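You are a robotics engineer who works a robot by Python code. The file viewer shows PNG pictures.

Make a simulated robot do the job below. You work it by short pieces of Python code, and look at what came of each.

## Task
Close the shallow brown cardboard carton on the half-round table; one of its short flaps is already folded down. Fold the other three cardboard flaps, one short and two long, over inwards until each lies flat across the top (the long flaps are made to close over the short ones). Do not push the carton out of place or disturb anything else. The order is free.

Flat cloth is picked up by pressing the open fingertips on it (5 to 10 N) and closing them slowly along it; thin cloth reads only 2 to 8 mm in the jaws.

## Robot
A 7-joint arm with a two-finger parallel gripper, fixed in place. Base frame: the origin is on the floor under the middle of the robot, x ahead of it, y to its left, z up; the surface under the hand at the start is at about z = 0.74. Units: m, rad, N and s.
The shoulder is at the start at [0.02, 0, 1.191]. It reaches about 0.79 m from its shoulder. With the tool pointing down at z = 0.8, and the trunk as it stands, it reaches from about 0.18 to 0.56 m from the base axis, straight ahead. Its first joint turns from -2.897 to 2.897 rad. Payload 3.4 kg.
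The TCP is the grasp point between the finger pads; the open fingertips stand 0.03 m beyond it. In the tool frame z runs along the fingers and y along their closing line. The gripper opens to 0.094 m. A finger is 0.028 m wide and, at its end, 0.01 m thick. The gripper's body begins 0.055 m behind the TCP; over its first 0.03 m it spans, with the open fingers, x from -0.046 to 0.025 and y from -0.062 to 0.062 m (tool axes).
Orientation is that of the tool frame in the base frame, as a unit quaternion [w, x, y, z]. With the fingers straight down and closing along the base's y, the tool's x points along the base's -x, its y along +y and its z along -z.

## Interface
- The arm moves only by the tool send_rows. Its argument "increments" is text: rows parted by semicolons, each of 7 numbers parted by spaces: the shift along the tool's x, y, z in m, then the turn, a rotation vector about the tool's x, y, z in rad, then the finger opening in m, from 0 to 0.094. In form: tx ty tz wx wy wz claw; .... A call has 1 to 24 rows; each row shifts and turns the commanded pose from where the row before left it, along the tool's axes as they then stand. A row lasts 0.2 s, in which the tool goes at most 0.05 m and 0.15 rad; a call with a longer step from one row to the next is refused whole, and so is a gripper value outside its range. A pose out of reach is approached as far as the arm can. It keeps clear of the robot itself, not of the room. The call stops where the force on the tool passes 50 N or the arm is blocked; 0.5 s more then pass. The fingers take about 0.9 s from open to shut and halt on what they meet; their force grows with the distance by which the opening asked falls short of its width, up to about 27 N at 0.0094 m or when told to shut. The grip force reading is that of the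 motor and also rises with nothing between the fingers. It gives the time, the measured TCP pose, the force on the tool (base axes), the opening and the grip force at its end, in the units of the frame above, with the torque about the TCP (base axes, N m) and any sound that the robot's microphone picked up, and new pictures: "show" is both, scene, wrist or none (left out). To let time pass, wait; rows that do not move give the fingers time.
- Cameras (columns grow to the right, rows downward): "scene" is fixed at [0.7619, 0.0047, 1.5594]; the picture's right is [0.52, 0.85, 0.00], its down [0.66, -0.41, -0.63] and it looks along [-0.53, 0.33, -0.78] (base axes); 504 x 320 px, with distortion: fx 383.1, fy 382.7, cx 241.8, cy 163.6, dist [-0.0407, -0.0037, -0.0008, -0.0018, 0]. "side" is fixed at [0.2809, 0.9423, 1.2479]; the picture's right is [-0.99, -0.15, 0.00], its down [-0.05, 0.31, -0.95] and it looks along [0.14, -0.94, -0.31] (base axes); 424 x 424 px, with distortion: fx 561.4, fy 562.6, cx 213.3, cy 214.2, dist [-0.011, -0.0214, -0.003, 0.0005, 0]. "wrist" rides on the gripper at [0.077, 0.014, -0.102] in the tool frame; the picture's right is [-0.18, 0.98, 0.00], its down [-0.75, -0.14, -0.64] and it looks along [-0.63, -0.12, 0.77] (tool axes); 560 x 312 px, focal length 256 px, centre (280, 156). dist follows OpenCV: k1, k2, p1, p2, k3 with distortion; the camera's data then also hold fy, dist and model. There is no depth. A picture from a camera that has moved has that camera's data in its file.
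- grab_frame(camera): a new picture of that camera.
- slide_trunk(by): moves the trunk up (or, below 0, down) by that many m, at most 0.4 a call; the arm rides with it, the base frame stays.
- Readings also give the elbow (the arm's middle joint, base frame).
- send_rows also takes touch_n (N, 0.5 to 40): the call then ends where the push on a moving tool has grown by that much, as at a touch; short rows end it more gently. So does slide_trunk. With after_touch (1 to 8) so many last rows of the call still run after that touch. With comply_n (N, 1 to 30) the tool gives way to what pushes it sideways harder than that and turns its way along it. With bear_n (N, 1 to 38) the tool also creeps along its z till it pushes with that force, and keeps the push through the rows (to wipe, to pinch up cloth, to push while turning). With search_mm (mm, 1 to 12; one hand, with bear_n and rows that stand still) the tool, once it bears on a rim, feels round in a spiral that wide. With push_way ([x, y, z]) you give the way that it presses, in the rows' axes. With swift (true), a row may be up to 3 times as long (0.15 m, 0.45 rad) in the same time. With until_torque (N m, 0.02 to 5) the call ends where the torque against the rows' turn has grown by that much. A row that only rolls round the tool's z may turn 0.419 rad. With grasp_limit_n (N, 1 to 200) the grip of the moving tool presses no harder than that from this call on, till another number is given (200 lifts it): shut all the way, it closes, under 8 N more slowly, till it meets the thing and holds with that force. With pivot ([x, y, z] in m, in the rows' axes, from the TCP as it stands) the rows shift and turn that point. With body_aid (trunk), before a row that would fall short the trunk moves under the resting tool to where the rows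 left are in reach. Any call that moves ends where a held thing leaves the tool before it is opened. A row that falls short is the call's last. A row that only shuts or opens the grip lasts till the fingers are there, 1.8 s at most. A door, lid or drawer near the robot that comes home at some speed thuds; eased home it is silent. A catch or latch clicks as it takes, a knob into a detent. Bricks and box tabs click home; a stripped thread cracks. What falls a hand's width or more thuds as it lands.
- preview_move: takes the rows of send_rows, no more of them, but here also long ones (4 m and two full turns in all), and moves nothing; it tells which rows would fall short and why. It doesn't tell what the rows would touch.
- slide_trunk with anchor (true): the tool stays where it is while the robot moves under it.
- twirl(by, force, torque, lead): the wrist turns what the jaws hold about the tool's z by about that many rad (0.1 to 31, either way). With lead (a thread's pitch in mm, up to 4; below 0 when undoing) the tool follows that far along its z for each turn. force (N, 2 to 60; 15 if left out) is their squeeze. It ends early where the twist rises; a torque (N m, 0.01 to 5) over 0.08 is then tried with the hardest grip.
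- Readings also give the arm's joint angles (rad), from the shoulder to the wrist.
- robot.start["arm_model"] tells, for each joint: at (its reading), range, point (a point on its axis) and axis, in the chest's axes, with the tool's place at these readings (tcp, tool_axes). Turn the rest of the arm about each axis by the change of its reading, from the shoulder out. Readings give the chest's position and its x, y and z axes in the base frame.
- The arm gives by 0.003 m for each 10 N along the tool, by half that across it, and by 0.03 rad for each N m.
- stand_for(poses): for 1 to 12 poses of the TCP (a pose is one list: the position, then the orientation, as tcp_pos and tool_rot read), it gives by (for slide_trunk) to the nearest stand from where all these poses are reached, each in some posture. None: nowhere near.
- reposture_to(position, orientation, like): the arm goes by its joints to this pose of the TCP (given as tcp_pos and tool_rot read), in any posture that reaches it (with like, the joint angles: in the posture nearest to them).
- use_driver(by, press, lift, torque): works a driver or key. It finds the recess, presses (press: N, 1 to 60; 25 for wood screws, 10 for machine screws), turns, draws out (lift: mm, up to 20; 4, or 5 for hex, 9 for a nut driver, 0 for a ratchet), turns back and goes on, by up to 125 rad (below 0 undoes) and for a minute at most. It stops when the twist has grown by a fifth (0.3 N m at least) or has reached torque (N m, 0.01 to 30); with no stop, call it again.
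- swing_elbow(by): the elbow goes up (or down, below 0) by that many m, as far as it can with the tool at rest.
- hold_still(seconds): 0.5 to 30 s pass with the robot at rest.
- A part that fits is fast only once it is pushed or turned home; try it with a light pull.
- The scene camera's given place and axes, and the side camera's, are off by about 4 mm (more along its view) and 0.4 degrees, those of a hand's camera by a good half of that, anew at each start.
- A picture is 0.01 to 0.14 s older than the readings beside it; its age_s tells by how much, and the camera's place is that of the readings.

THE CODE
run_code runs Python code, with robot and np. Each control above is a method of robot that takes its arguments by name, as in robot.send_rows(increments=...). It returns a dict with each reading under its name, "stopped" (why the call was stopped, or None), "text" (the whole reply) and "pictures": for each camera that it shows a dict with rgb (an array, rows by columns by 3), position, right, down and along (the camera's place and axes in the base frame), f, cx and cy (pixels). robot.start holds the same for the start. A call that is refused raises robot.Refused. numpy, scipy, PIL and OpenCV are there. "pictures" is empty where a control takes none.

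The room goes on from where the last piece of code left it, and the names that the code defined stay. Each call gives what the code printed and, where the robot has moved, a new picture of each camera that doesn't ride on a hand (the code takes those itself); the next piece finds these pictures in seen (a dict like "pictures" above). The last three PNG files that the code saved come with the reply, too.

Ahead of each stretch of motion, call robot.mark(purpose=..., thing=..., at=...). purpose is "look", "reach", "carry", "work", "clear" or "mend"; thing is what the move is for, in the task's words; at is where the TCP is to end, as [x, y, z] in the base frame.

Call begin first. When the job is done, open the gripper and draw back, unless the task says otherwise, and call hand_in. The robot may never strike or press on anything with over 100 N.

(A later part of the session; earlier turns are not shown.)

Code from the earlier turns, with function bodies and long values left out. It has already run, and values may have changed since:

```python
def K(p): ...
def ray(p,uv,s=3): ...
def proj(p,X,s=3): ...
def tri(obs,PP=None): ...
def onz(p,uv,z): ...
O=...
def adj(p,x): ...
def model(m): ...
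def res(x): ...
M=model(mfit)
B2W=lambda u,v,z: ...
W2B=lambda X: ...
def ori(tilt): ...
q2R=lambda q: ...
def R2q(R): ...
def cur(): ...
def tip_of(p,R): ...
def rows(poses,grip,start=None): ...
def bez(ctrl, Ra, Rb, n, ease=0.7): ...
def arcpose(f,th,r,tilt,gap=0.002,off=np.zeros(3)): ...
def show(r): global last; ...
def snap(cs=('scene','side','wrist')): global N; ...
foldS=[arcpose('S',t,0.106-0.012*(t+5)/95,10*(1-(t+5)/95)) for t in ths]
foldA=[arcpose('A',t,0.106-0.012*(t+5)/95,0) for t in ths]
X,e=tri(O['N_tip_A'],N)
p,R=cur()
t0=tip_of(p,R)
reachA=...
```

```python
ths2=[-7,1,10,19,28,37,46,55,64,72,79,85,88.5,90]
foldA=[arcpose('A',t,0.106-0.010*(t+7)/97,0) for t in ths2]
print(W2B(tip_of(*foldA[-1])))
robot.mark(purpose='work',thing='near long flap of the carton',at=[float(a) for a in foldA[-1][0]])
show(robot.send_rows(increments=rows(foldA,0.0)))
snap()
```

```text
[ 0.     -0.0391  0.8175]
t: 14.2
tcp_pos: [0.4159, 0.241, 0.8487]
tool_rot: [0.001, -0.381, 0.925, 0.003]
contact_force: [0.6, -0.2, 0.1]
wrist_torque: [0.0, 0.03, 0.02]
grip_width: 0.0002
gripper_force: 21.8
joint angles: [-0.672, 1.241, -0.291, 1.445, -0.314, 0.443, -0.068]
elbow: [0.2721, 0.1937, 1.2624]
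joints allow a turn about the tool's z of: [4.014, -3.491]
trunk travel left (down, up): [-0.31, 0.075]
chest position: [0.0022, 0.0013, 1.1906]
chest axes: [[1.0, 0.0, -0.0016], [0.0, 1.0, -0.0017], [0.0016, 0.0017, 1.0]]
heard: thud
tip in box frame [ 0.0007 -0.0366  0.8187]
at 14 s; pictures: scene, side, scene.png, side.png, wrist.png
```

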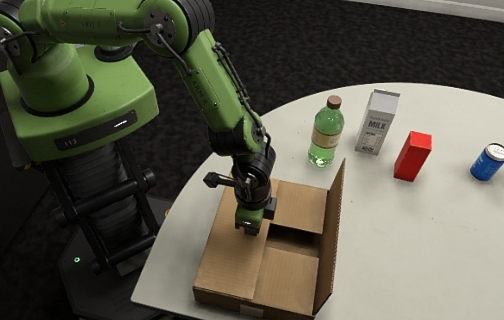

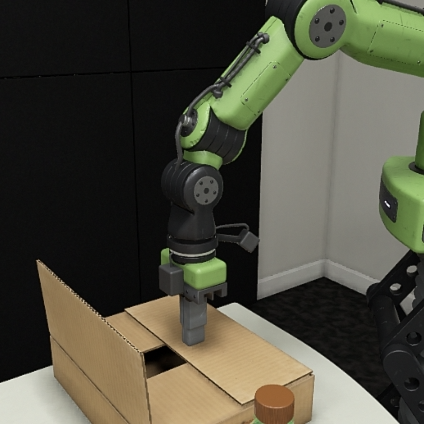

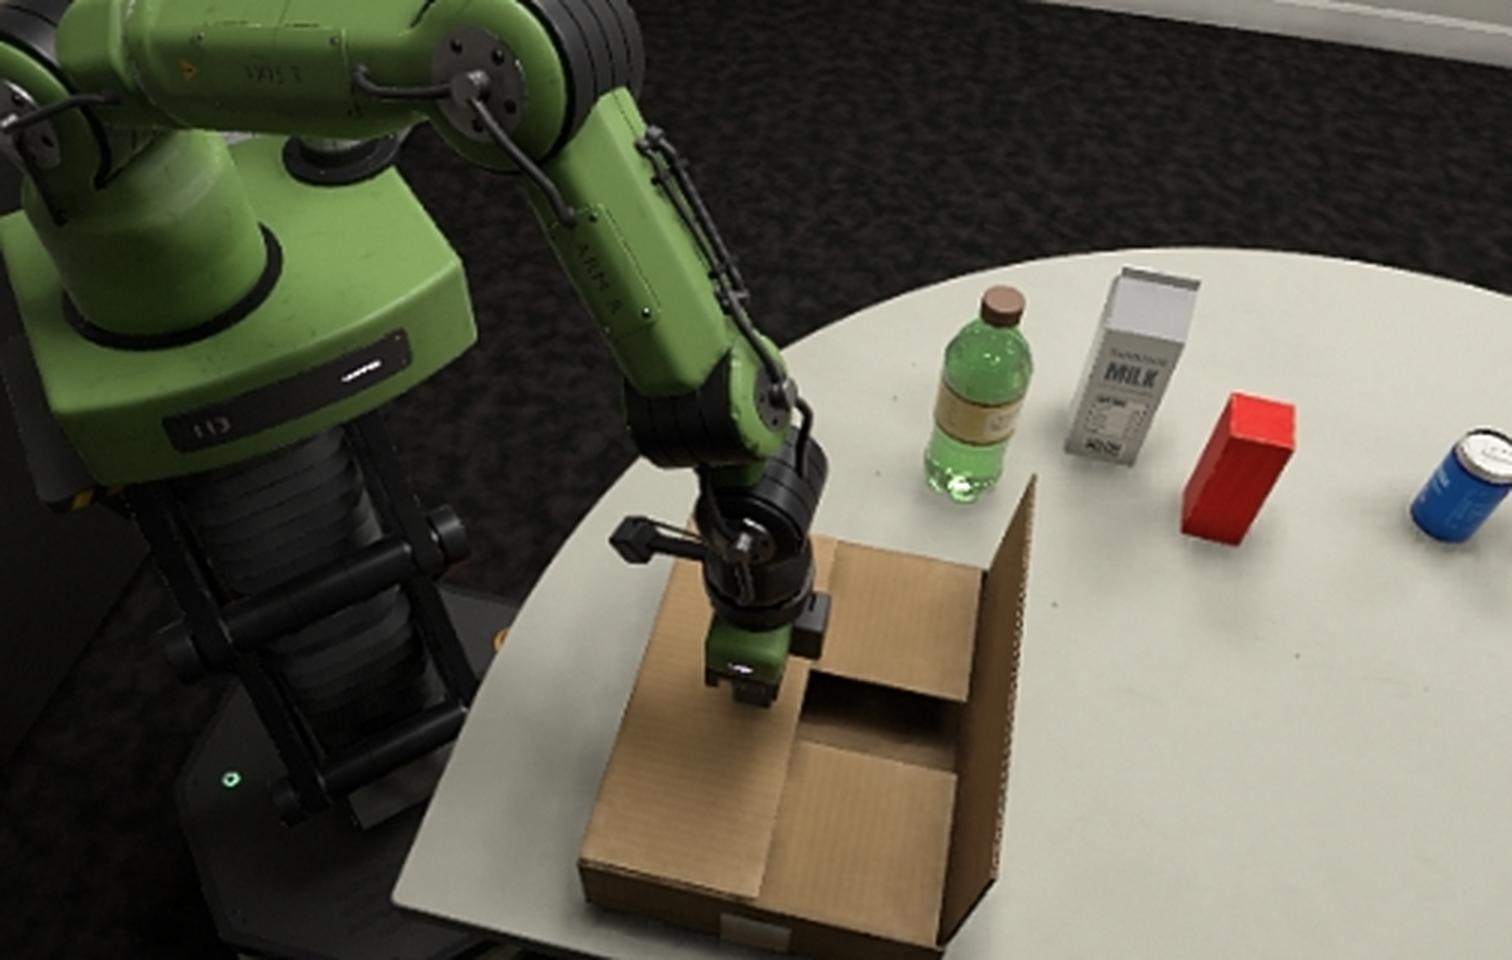

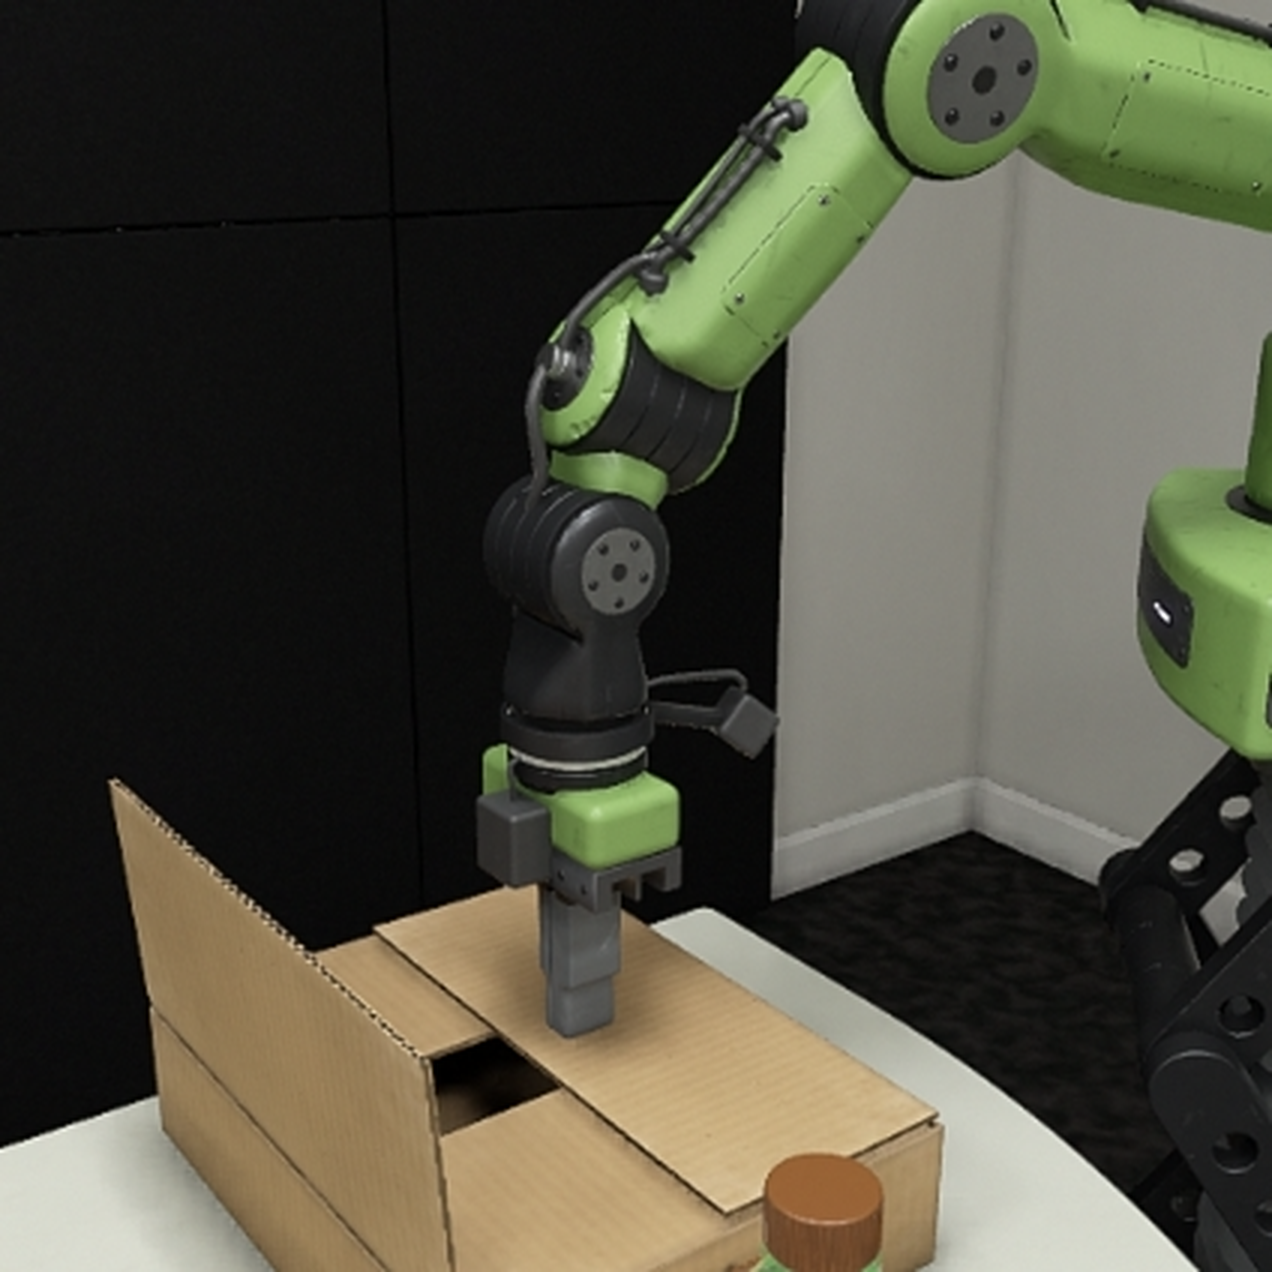

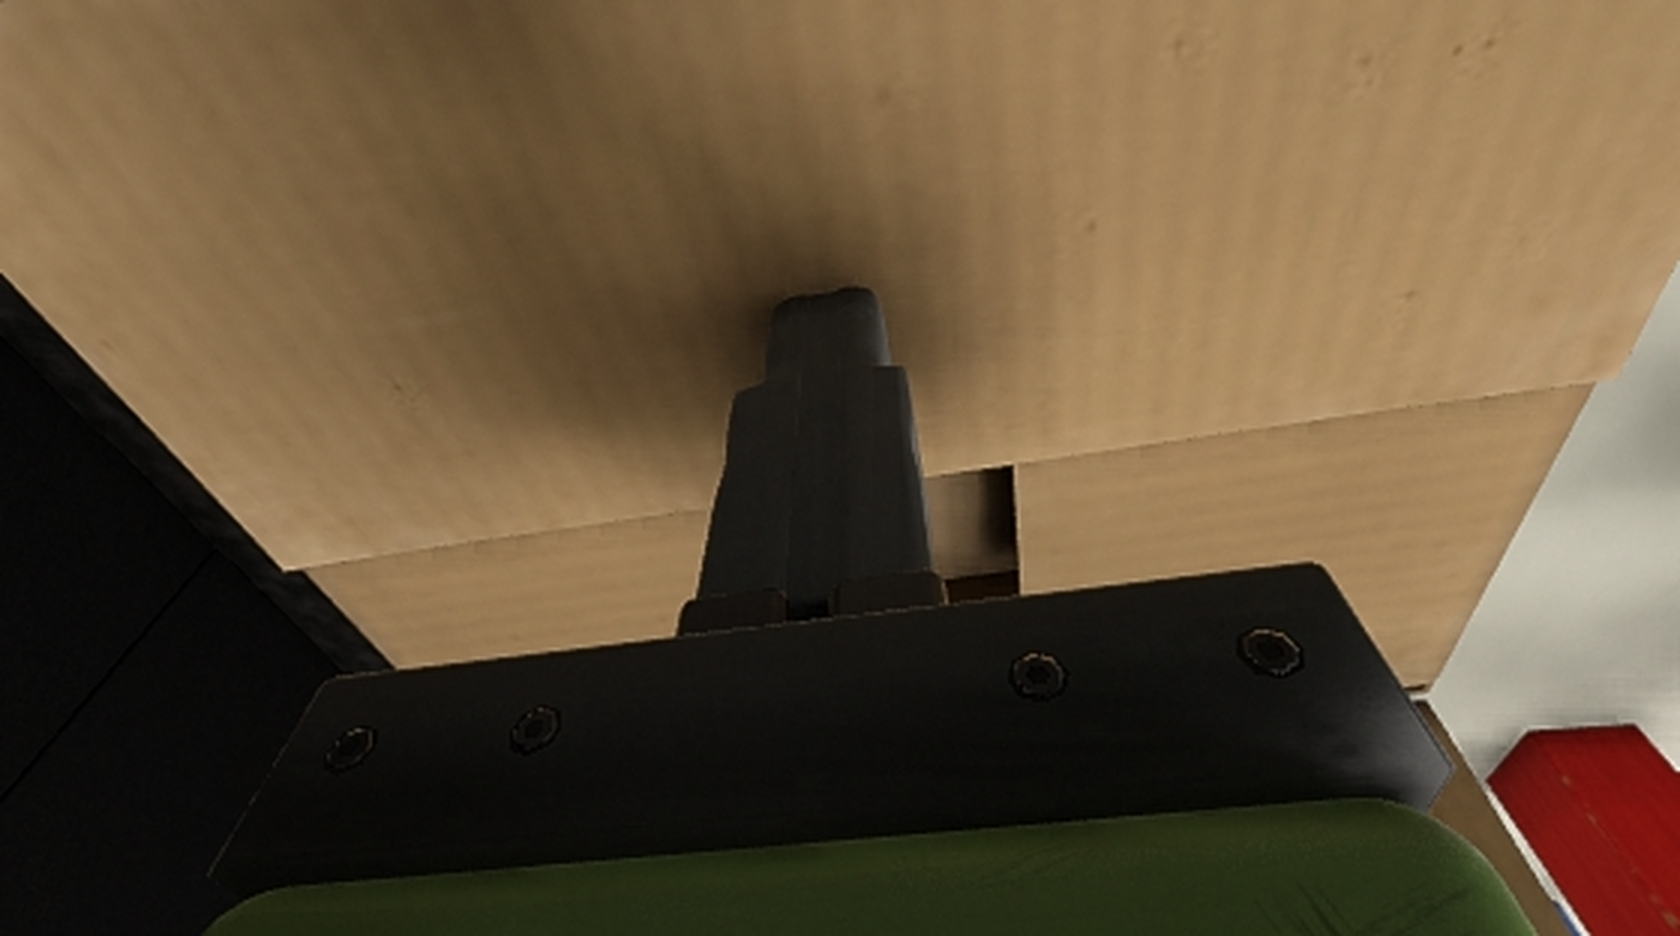

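```python
for o in (dict(side=(375,928),scene=(757,895)),dict(side=(724,1211),scene=(836,540))):
    X,e=tri(o,N);print(W2B(X),e)
print('hinge top', W2B(tri(dict(side=(938,1113),scene=(694,513)),N)[0]))
p,R=cur();t0=tip_of(p,R)
reachB=bez([t0,B2W(0,-0.03,0.92),B2W(0,0.03,1.02),B2W(0,0.165,1.02),B2W(0,0.168,0.98),B2W(0,0.171,0.928)],R,ori(29),15)
def clr(p_,R_):
    q=R_.inv().apply(B2W(0,0.133,0.9376)-p_)
    dx=max(abs(q[0])-0.016,0);dz=max(q[2]-0.03,0);return np.hypot(dx,dz)
sh=np.array([0.021,0,1.191])
for p_,R_ in reachB: print(W2B(tip_of(p_,R_)),round(clr(p_,R_),3),round(np.linalg.norm(p_-R_.apply([0,0,0.205])-sh),3))
ths3=[-9,-1,8,17,26,35,44,53,61,68,74,79,83,86,88,89.3,90.3]
foldB=[arcpose('B',t,0.106-0.010*(t+9)/99,28-18*(t+9)/99) for t in ths3]
for p_,R_ in foldB: print(W2B(tip_of(p_,R_)),round(np.linalg.norm(p_-R_.apply([0,0,0.205])-sh),3))
print(robot.preview_move(increments=rows(reachB+foldB[::2],0.0))['text'])
```

```text
[ 0.1483 -0.0015  0.8193] [0.0004, 0.0004]
[-0.1493 -0.0022  0.8178] [0.0008, 0.0008]
hinge top [-0.1507 -0.1218  0.8167]
[ 0.0006 -0.0357  0.8288] 0.155 0.477
[ 0.0005 -0.0335  0.8445] 0.154 0.47
[ 0.0004 -0.0289  0.8645] 0.151 0.463
[ 0.0003 -0.021   0.8878] 0.142 0.459
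[ 0.0002 -0.0088  0.9125] 0.128 0.459
[0.0001 0.0083 0.9368] 0.109 0.464
[0.0001 0.0302 0.9588] 0.091 0.475
[0.     0.0562 0.9766] 0.075 0.49
[0.     0.0849 0.9885] 0.065 0.509
[0.     0.1142 0.9928] 0.058 0.528
[0.     0.1412 0.9877] 0.044 0.546
[0.     0.1601 0.9726] 0.031 0.557
[0.     0.1681 0.9538] 0.023 0.559
[0.     0.1703 0.9381] 0.017 0.558
[0.    0.171 0.928] 0.013 0.557
[0.     0.1521 0.9265] 0.542
[0.     0.1375 0.9269] 0.533
[0.     0.1213 0.9249] 0.523
[-0.      0.1057  0.9205] 0.514
[0.     0.091  0.9136] 0.506
[0.     0.0777 0.9046] 0.5
[-0.      0.066   0.8937] 0.496
[0.     0.0561 0.8812] 0.494
[0.     0.0491 0.8689] 0.495
[-0.      0.0444  0.8575] 0.497
[-0.      0.0415  0.8475] 0.501
[-0.      0.0399  0.8389] 0.505
[-0.      0.0391  0.832 ] 0.508
[0.     0.0389 0.8268] 0.511
[0.     0.0388 0.8234] 0.513
[0.     0.0389 0.8211] 0.515
[0.     0.039  0.8194] 0.516
every row is in reach
at 14 s; pictures: scene, side
```

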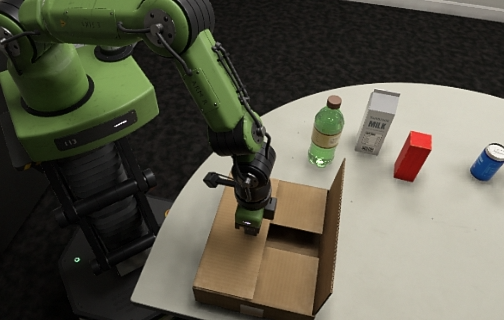

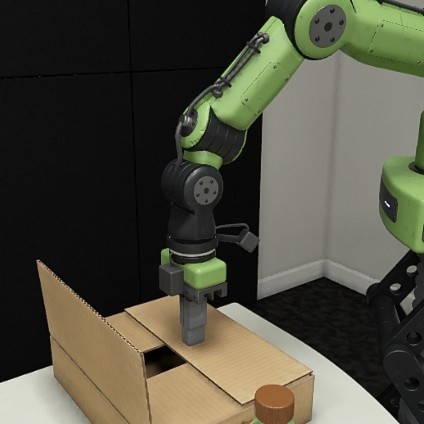

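```python
robot.mark(purpose='reach',thing='far long flap of the carton',at=[float(a) for a in reachB[-1][0]])
show(robot.send_rows(increments=rows(reachB,0.0)))
snap()
```

```text
t: 17.6
tcp_pos: [0.5517, 0.3779, 0.9543]
tool_rot: [0.232, -0.371, 0.894, 0.093]
contact_force: [-1.0, -0.6, -0.1]
wrist_torque: [0.03, 0.02, -0.01]
grip_width: 0.0002
gripper_force: 21.7
joint angles: [-0.618, 1.293, -0.169, 0.853, -0.274, 0.469, 0.016]
elbow: [0.283, 0.1808, 1.2436]
joints allow a turn about the tool's z of: [4.363, -3.84]
trunk travel left (down, up): [-0.31, 0.075]
chest position: [0.0025, 0.0017, 1.1906]
chest axes: [[1.0, 0.0, -0.0019], [0.0, 1.0, -0.002], [0.0019, 0.002, 1.0]]
tip in box frame [0.0001 0.1706 0.9281]
at 18 s; pictures: scene, side, scene.png, side.png, wrist.png
```

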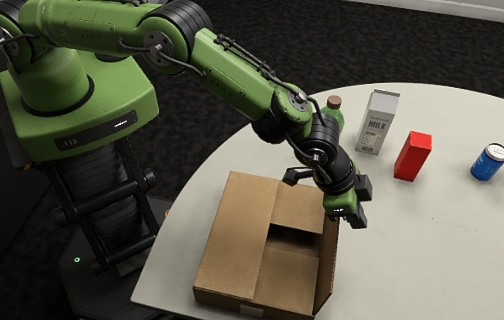

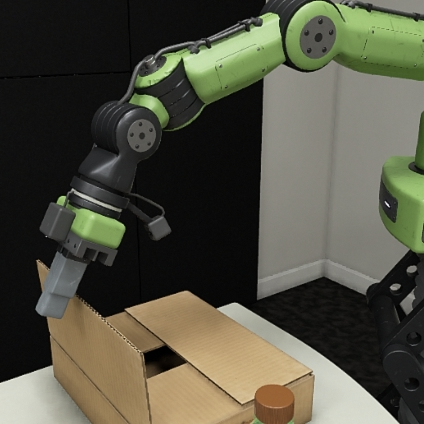

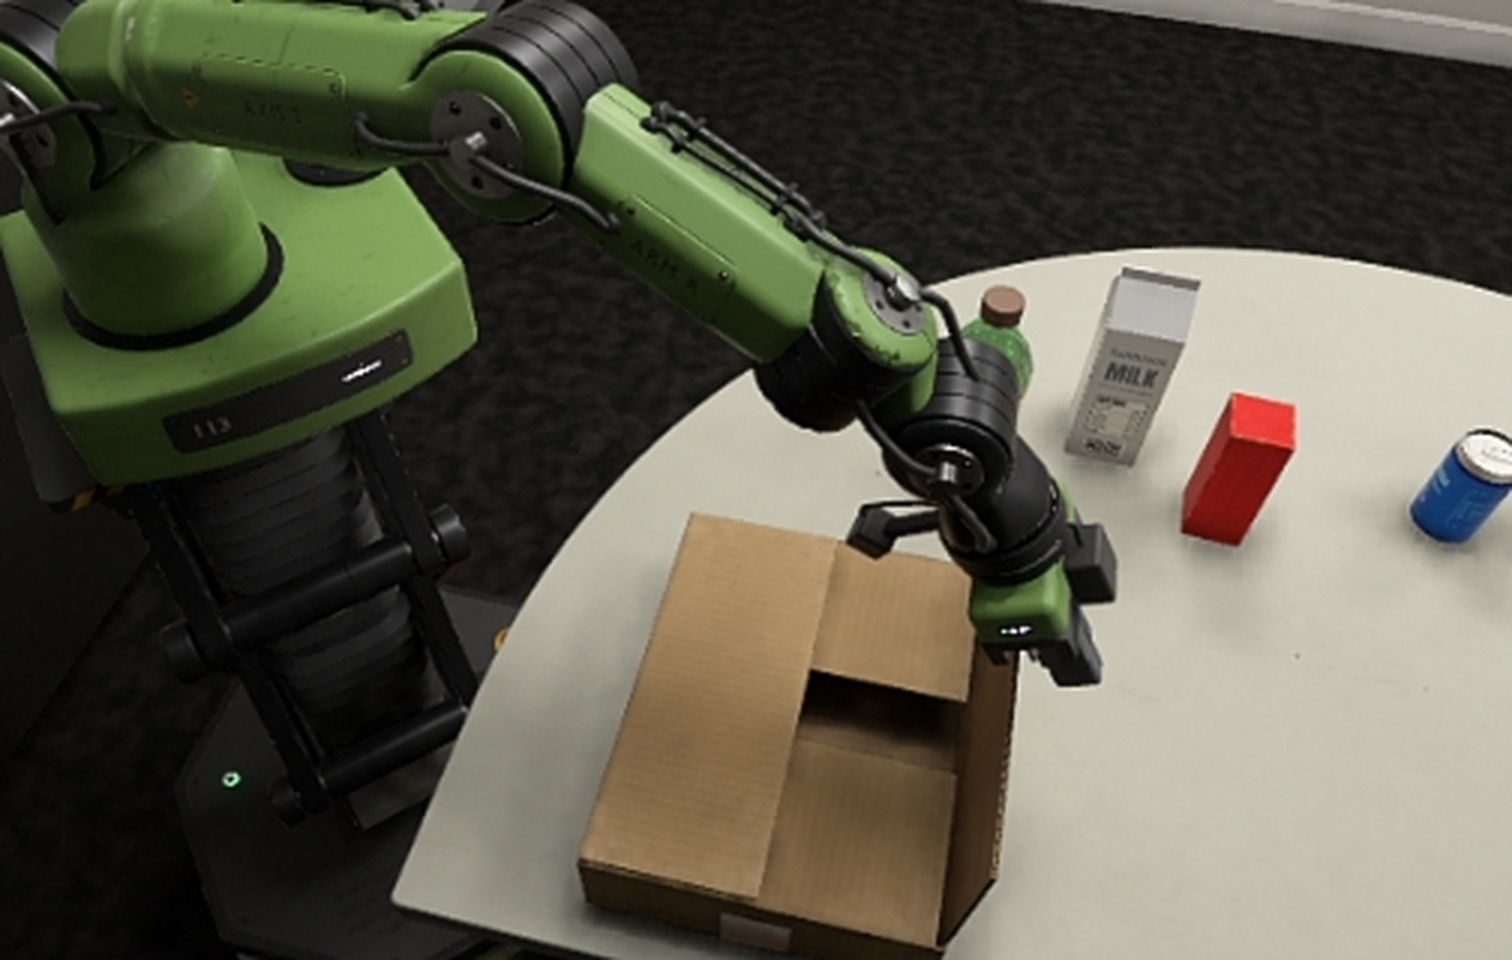

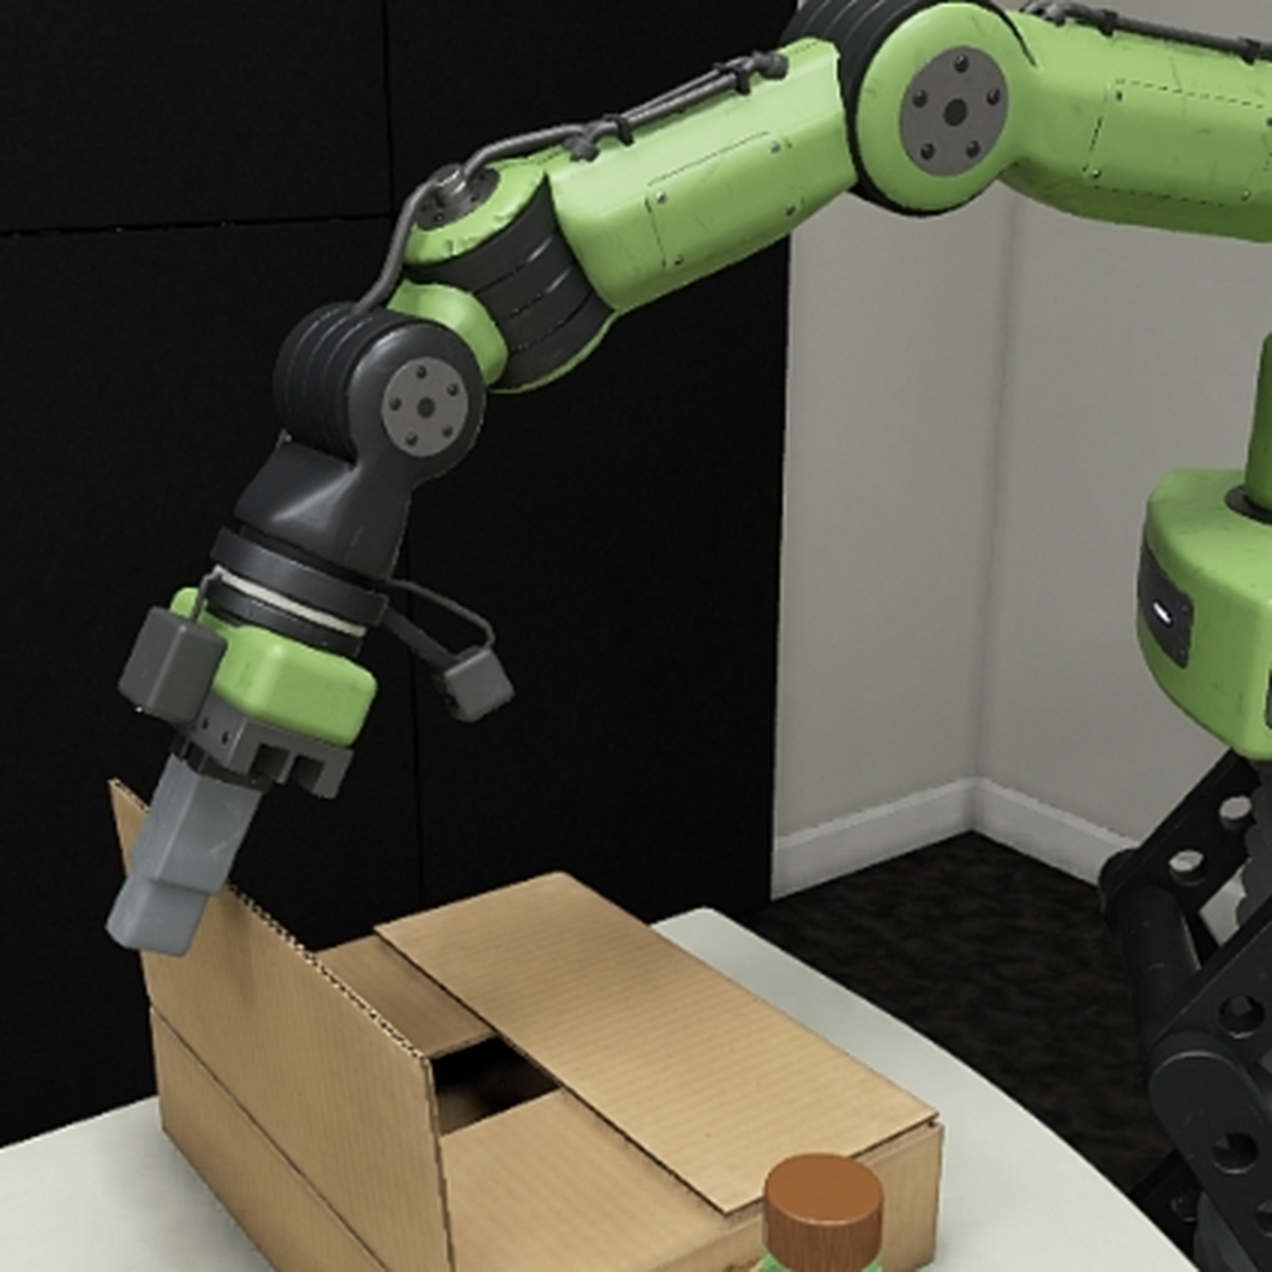

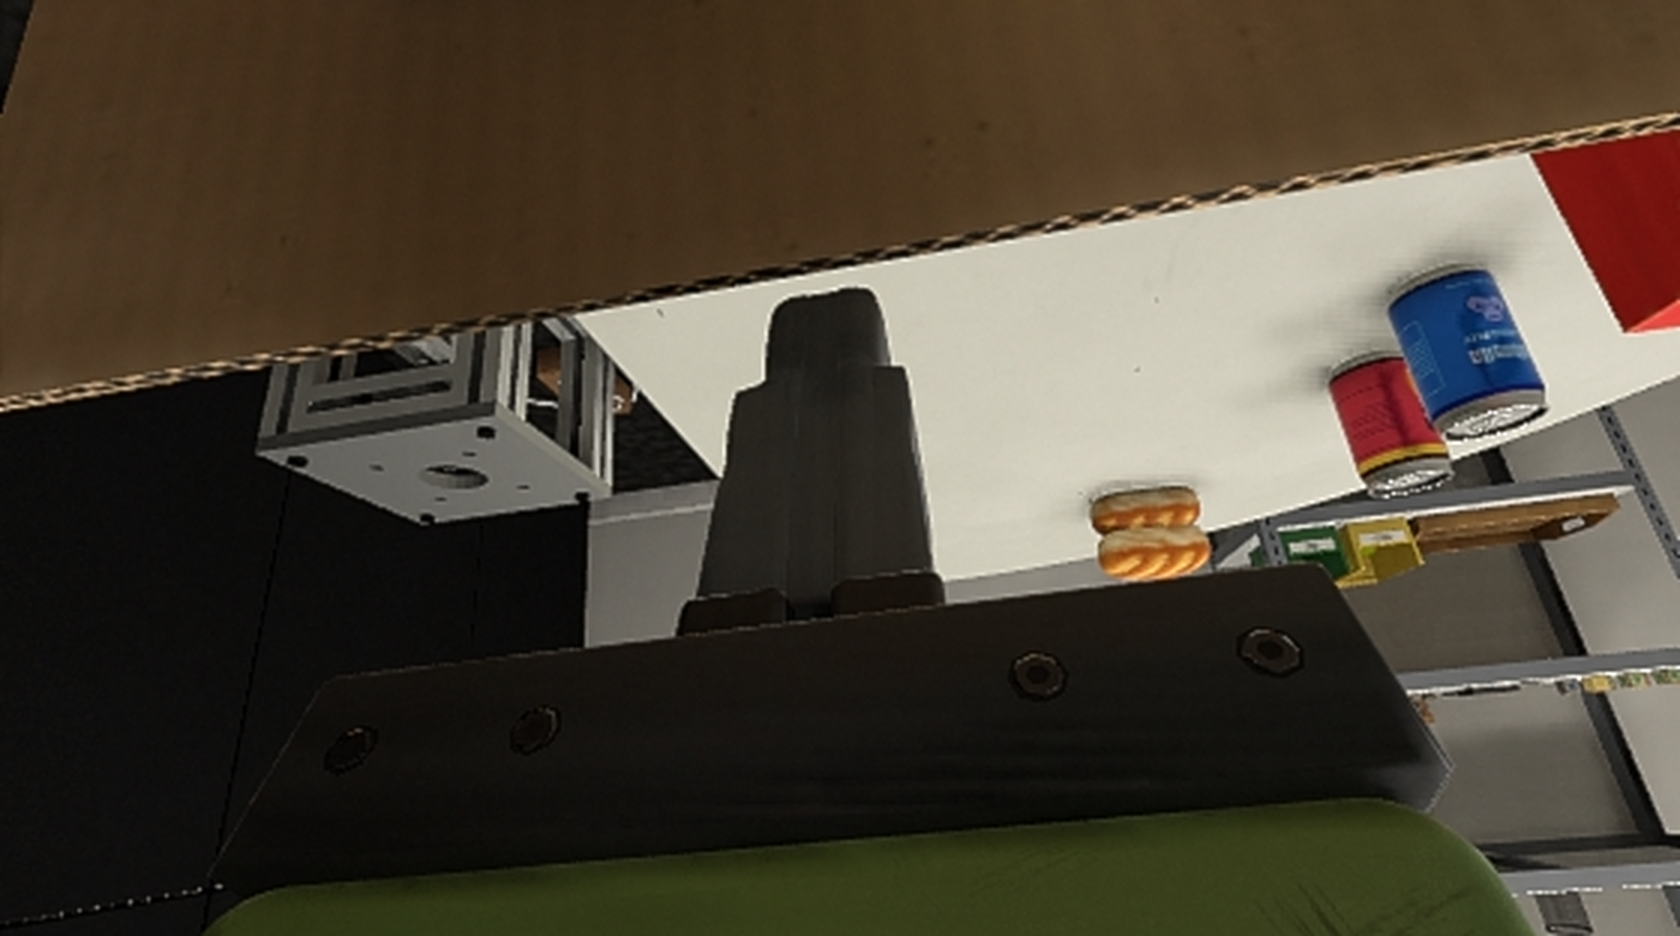

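```python
robot.mark(purpose='work',thing='far long flap of the carton',at=[float(a) for a in foldB[-1][0]])
show(robot.send_rows(increments=rows(foldB,0.0)))
snap()
```

```text
t: 21.2
tcp_pos: [0.4649, 0.2922, 0.8509]
tool_rot: [0.078, -0.381, 0.921, 0.032]
contact_force: [0.6, -0.2, 3.7]
wrist_torque: [-0.01, 0.05, 0.0]
grip_width: 0.0002
gripper_force: 21.7
joint angles: [-0.656, 1.316, -0.26, 1.208, -0.311, 0.431, -0.016]
elbow: [0.277, 0.1886, 1.2383]
joints allow a turn about the tool's z of: [4.538, -4.014]
trunk travel left (down, up): [-0.31, 0.075]
chest position: [0.0023, 0.0025, 1.19]
chest axes: [[1.0, 0.0, -0.0013], [0.0, 1.0, -0.0016], [0.0013, 0.0016, 1.0]]
heard: thud
tip in box frame [-0.0008  0.0392  0.8213]
at 21 s; pictures: scene, side, scene.png, side.png, wrist.png
```

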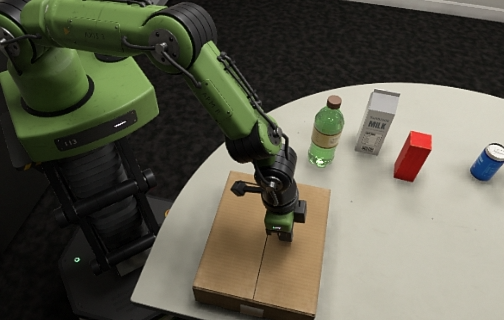

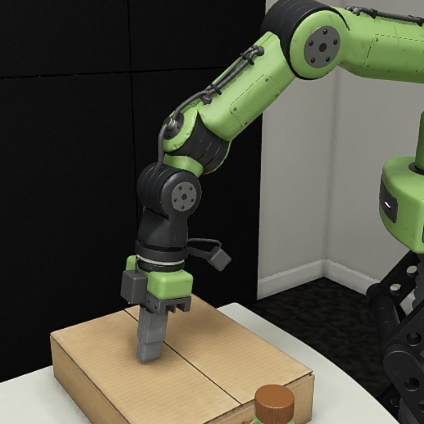

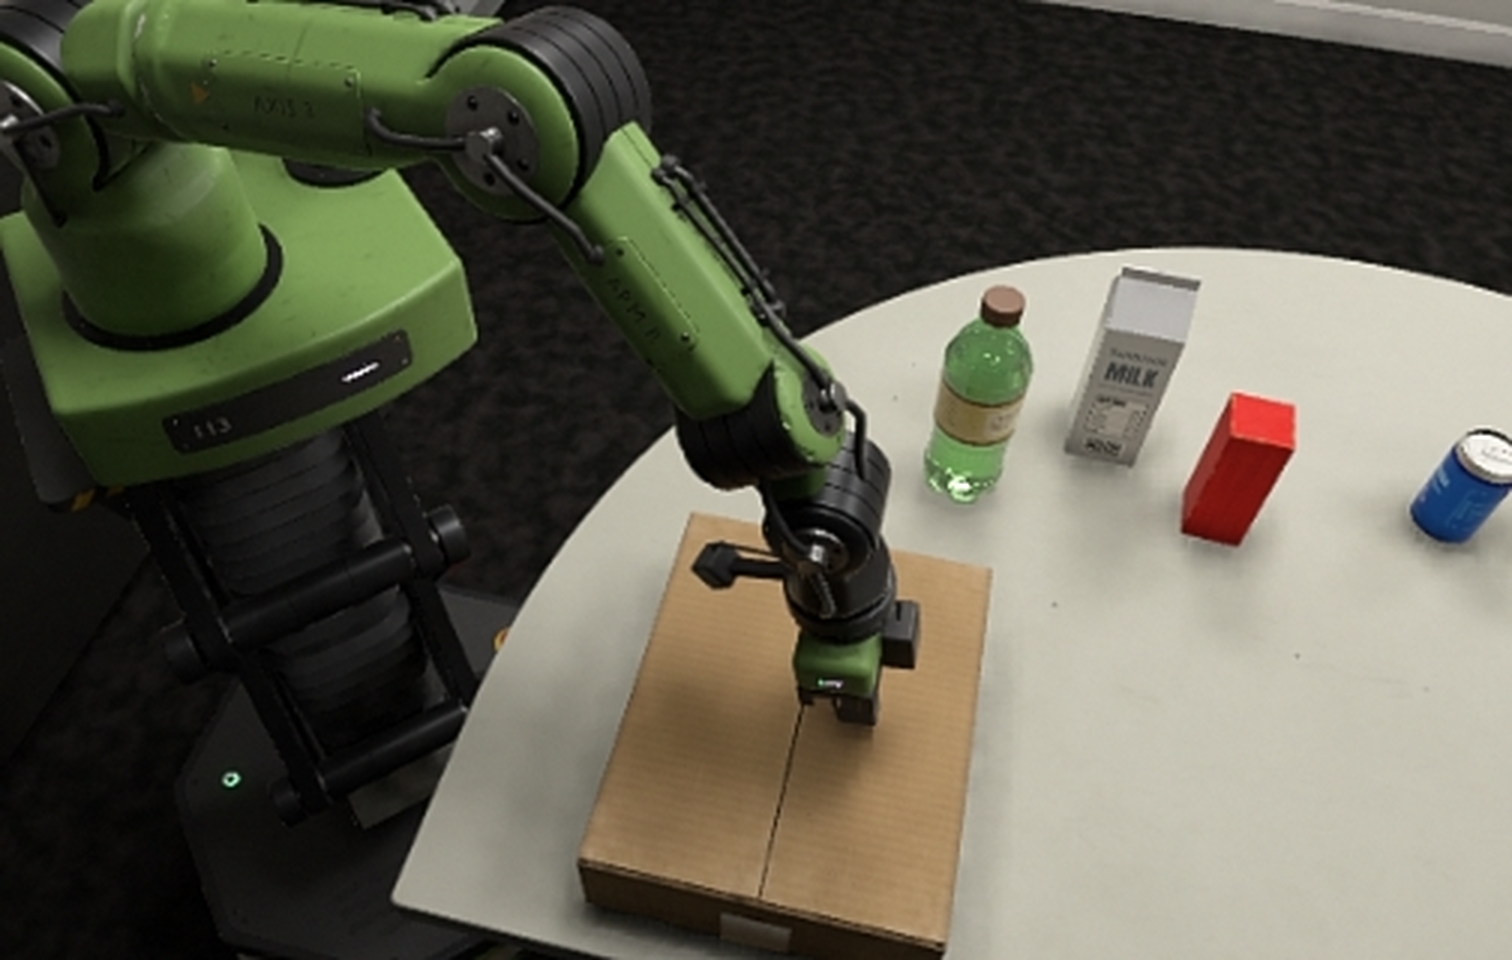

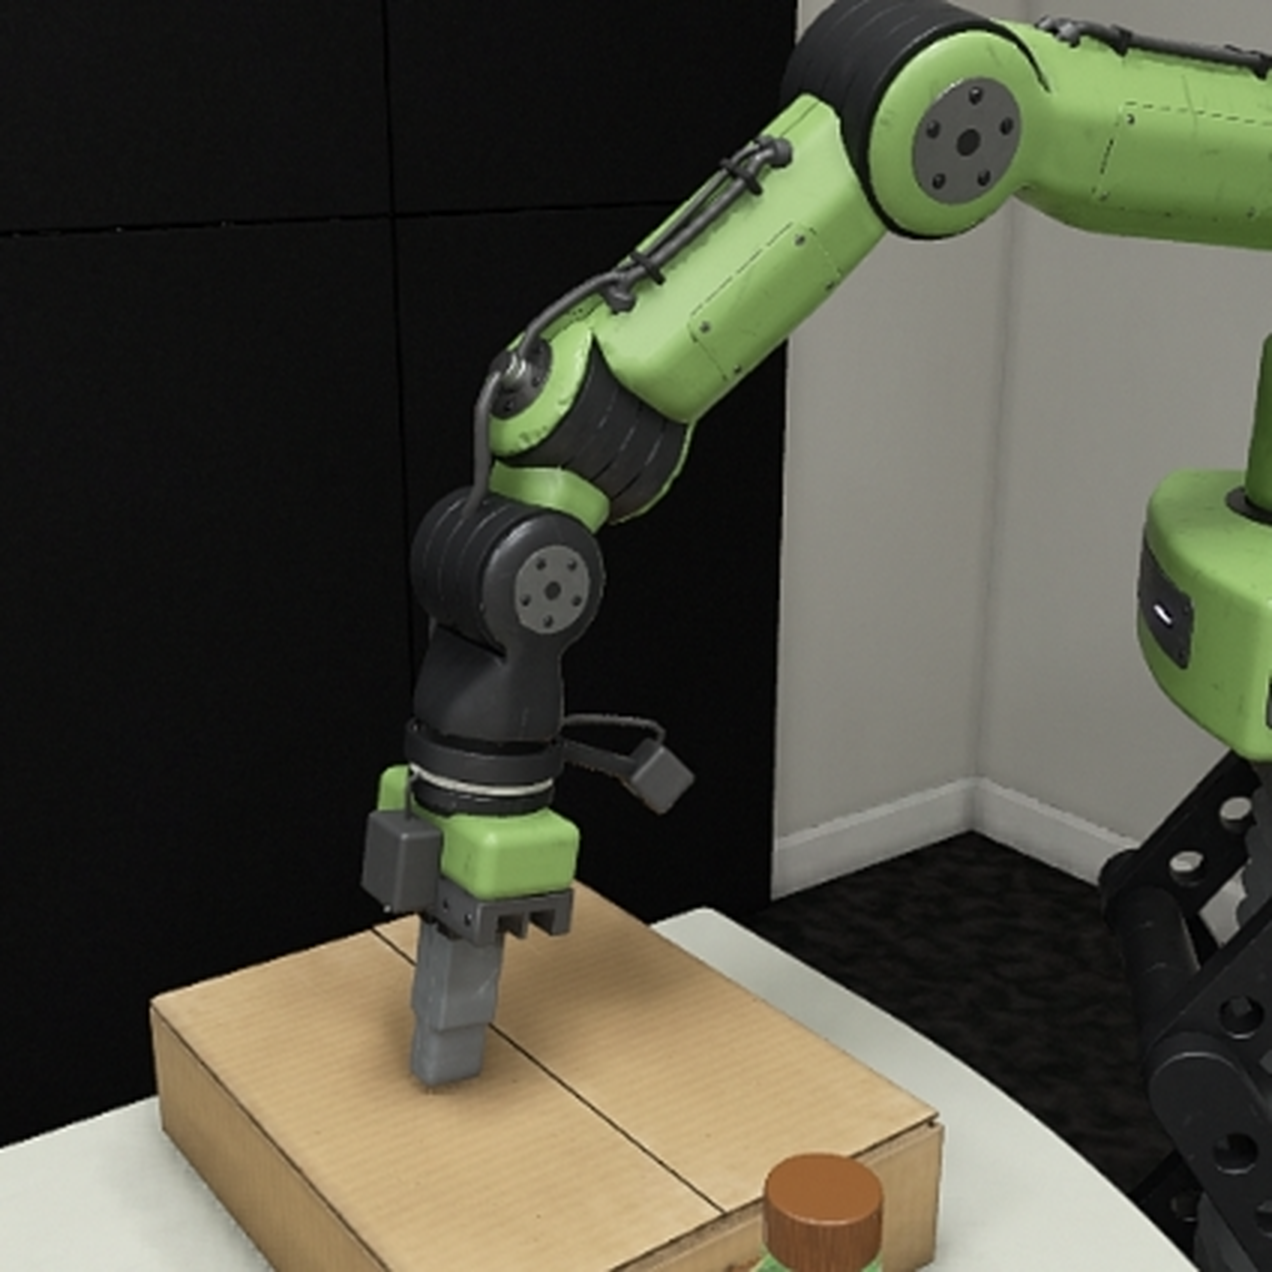

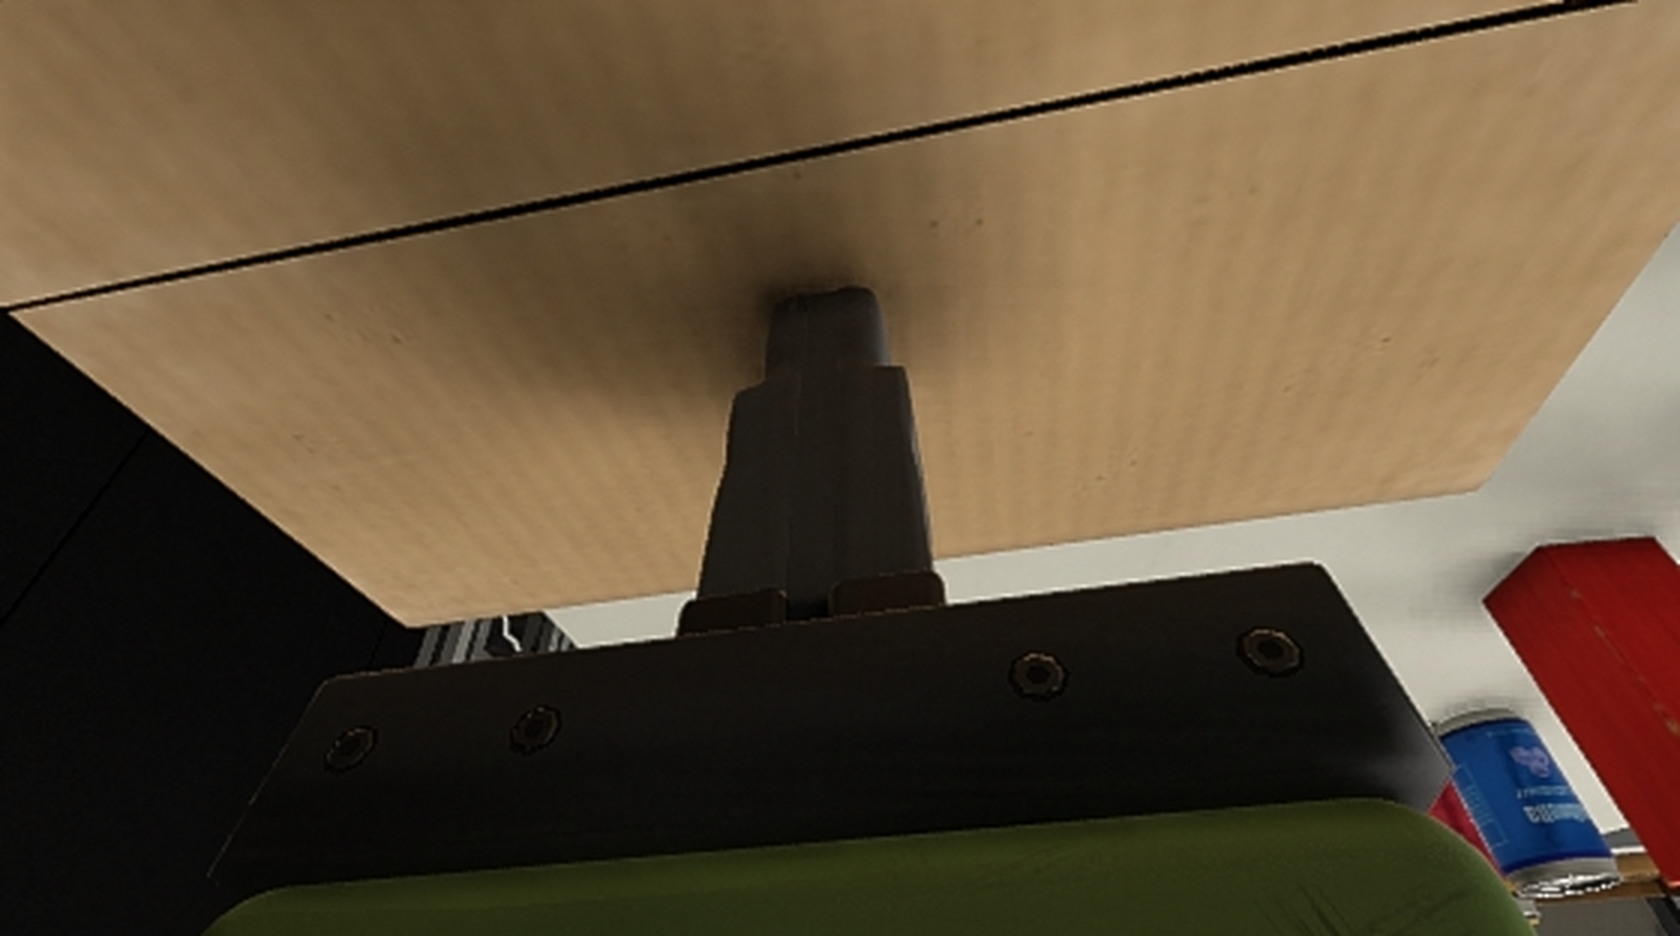

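```python
p,R=cur();t0=tip_of(p,R)
back=bez([t0,B2W(0,0.035,0.92),B2W(-0.02,-0.09,1.03)],R,ori(0),9)
robot.mark(purpose='clear',thing='carton',at=[float(a) for a in back[-1][0]])
show(robot.send_rows(increments=rows(back,[0,0]+[0.094]*7)))
snap()
```

```text
t: 23.4
tcp_pos: [0.3636, 0.2156, 1.0578]
tool_rot: [0.002, -0.382, 0.924, 0.002]
contact_force: [0.3, -0.2, 0.3]
wrist_torque: [-0.03, 0.01, 0.02]
grip_width: 0.0941
gripper_force: 0.2
joint angles: [-0.81, 0.628, -0.433, 1.836, -0.332, 0.686, -0.117]
elbow: [0.1789, 0.1447, 1.4301]
joints allow a turn about the tool's z of: [3.316, -2.967]
trunk travel left (down, up): [-0.31, 0.075]
chest position: [0.0022, 0.0024, 1.1899]
chest axes: [[1.0, 0.0, -0.0013], [0.0, 1.0, -0.0015], [0.0013, 0.0015, 1.0]]
tip in box frame [-0.0182 -0.0915  1.0278]
at 23 s; pictures: scene, side, scene.png, side.png, wrist.png
```

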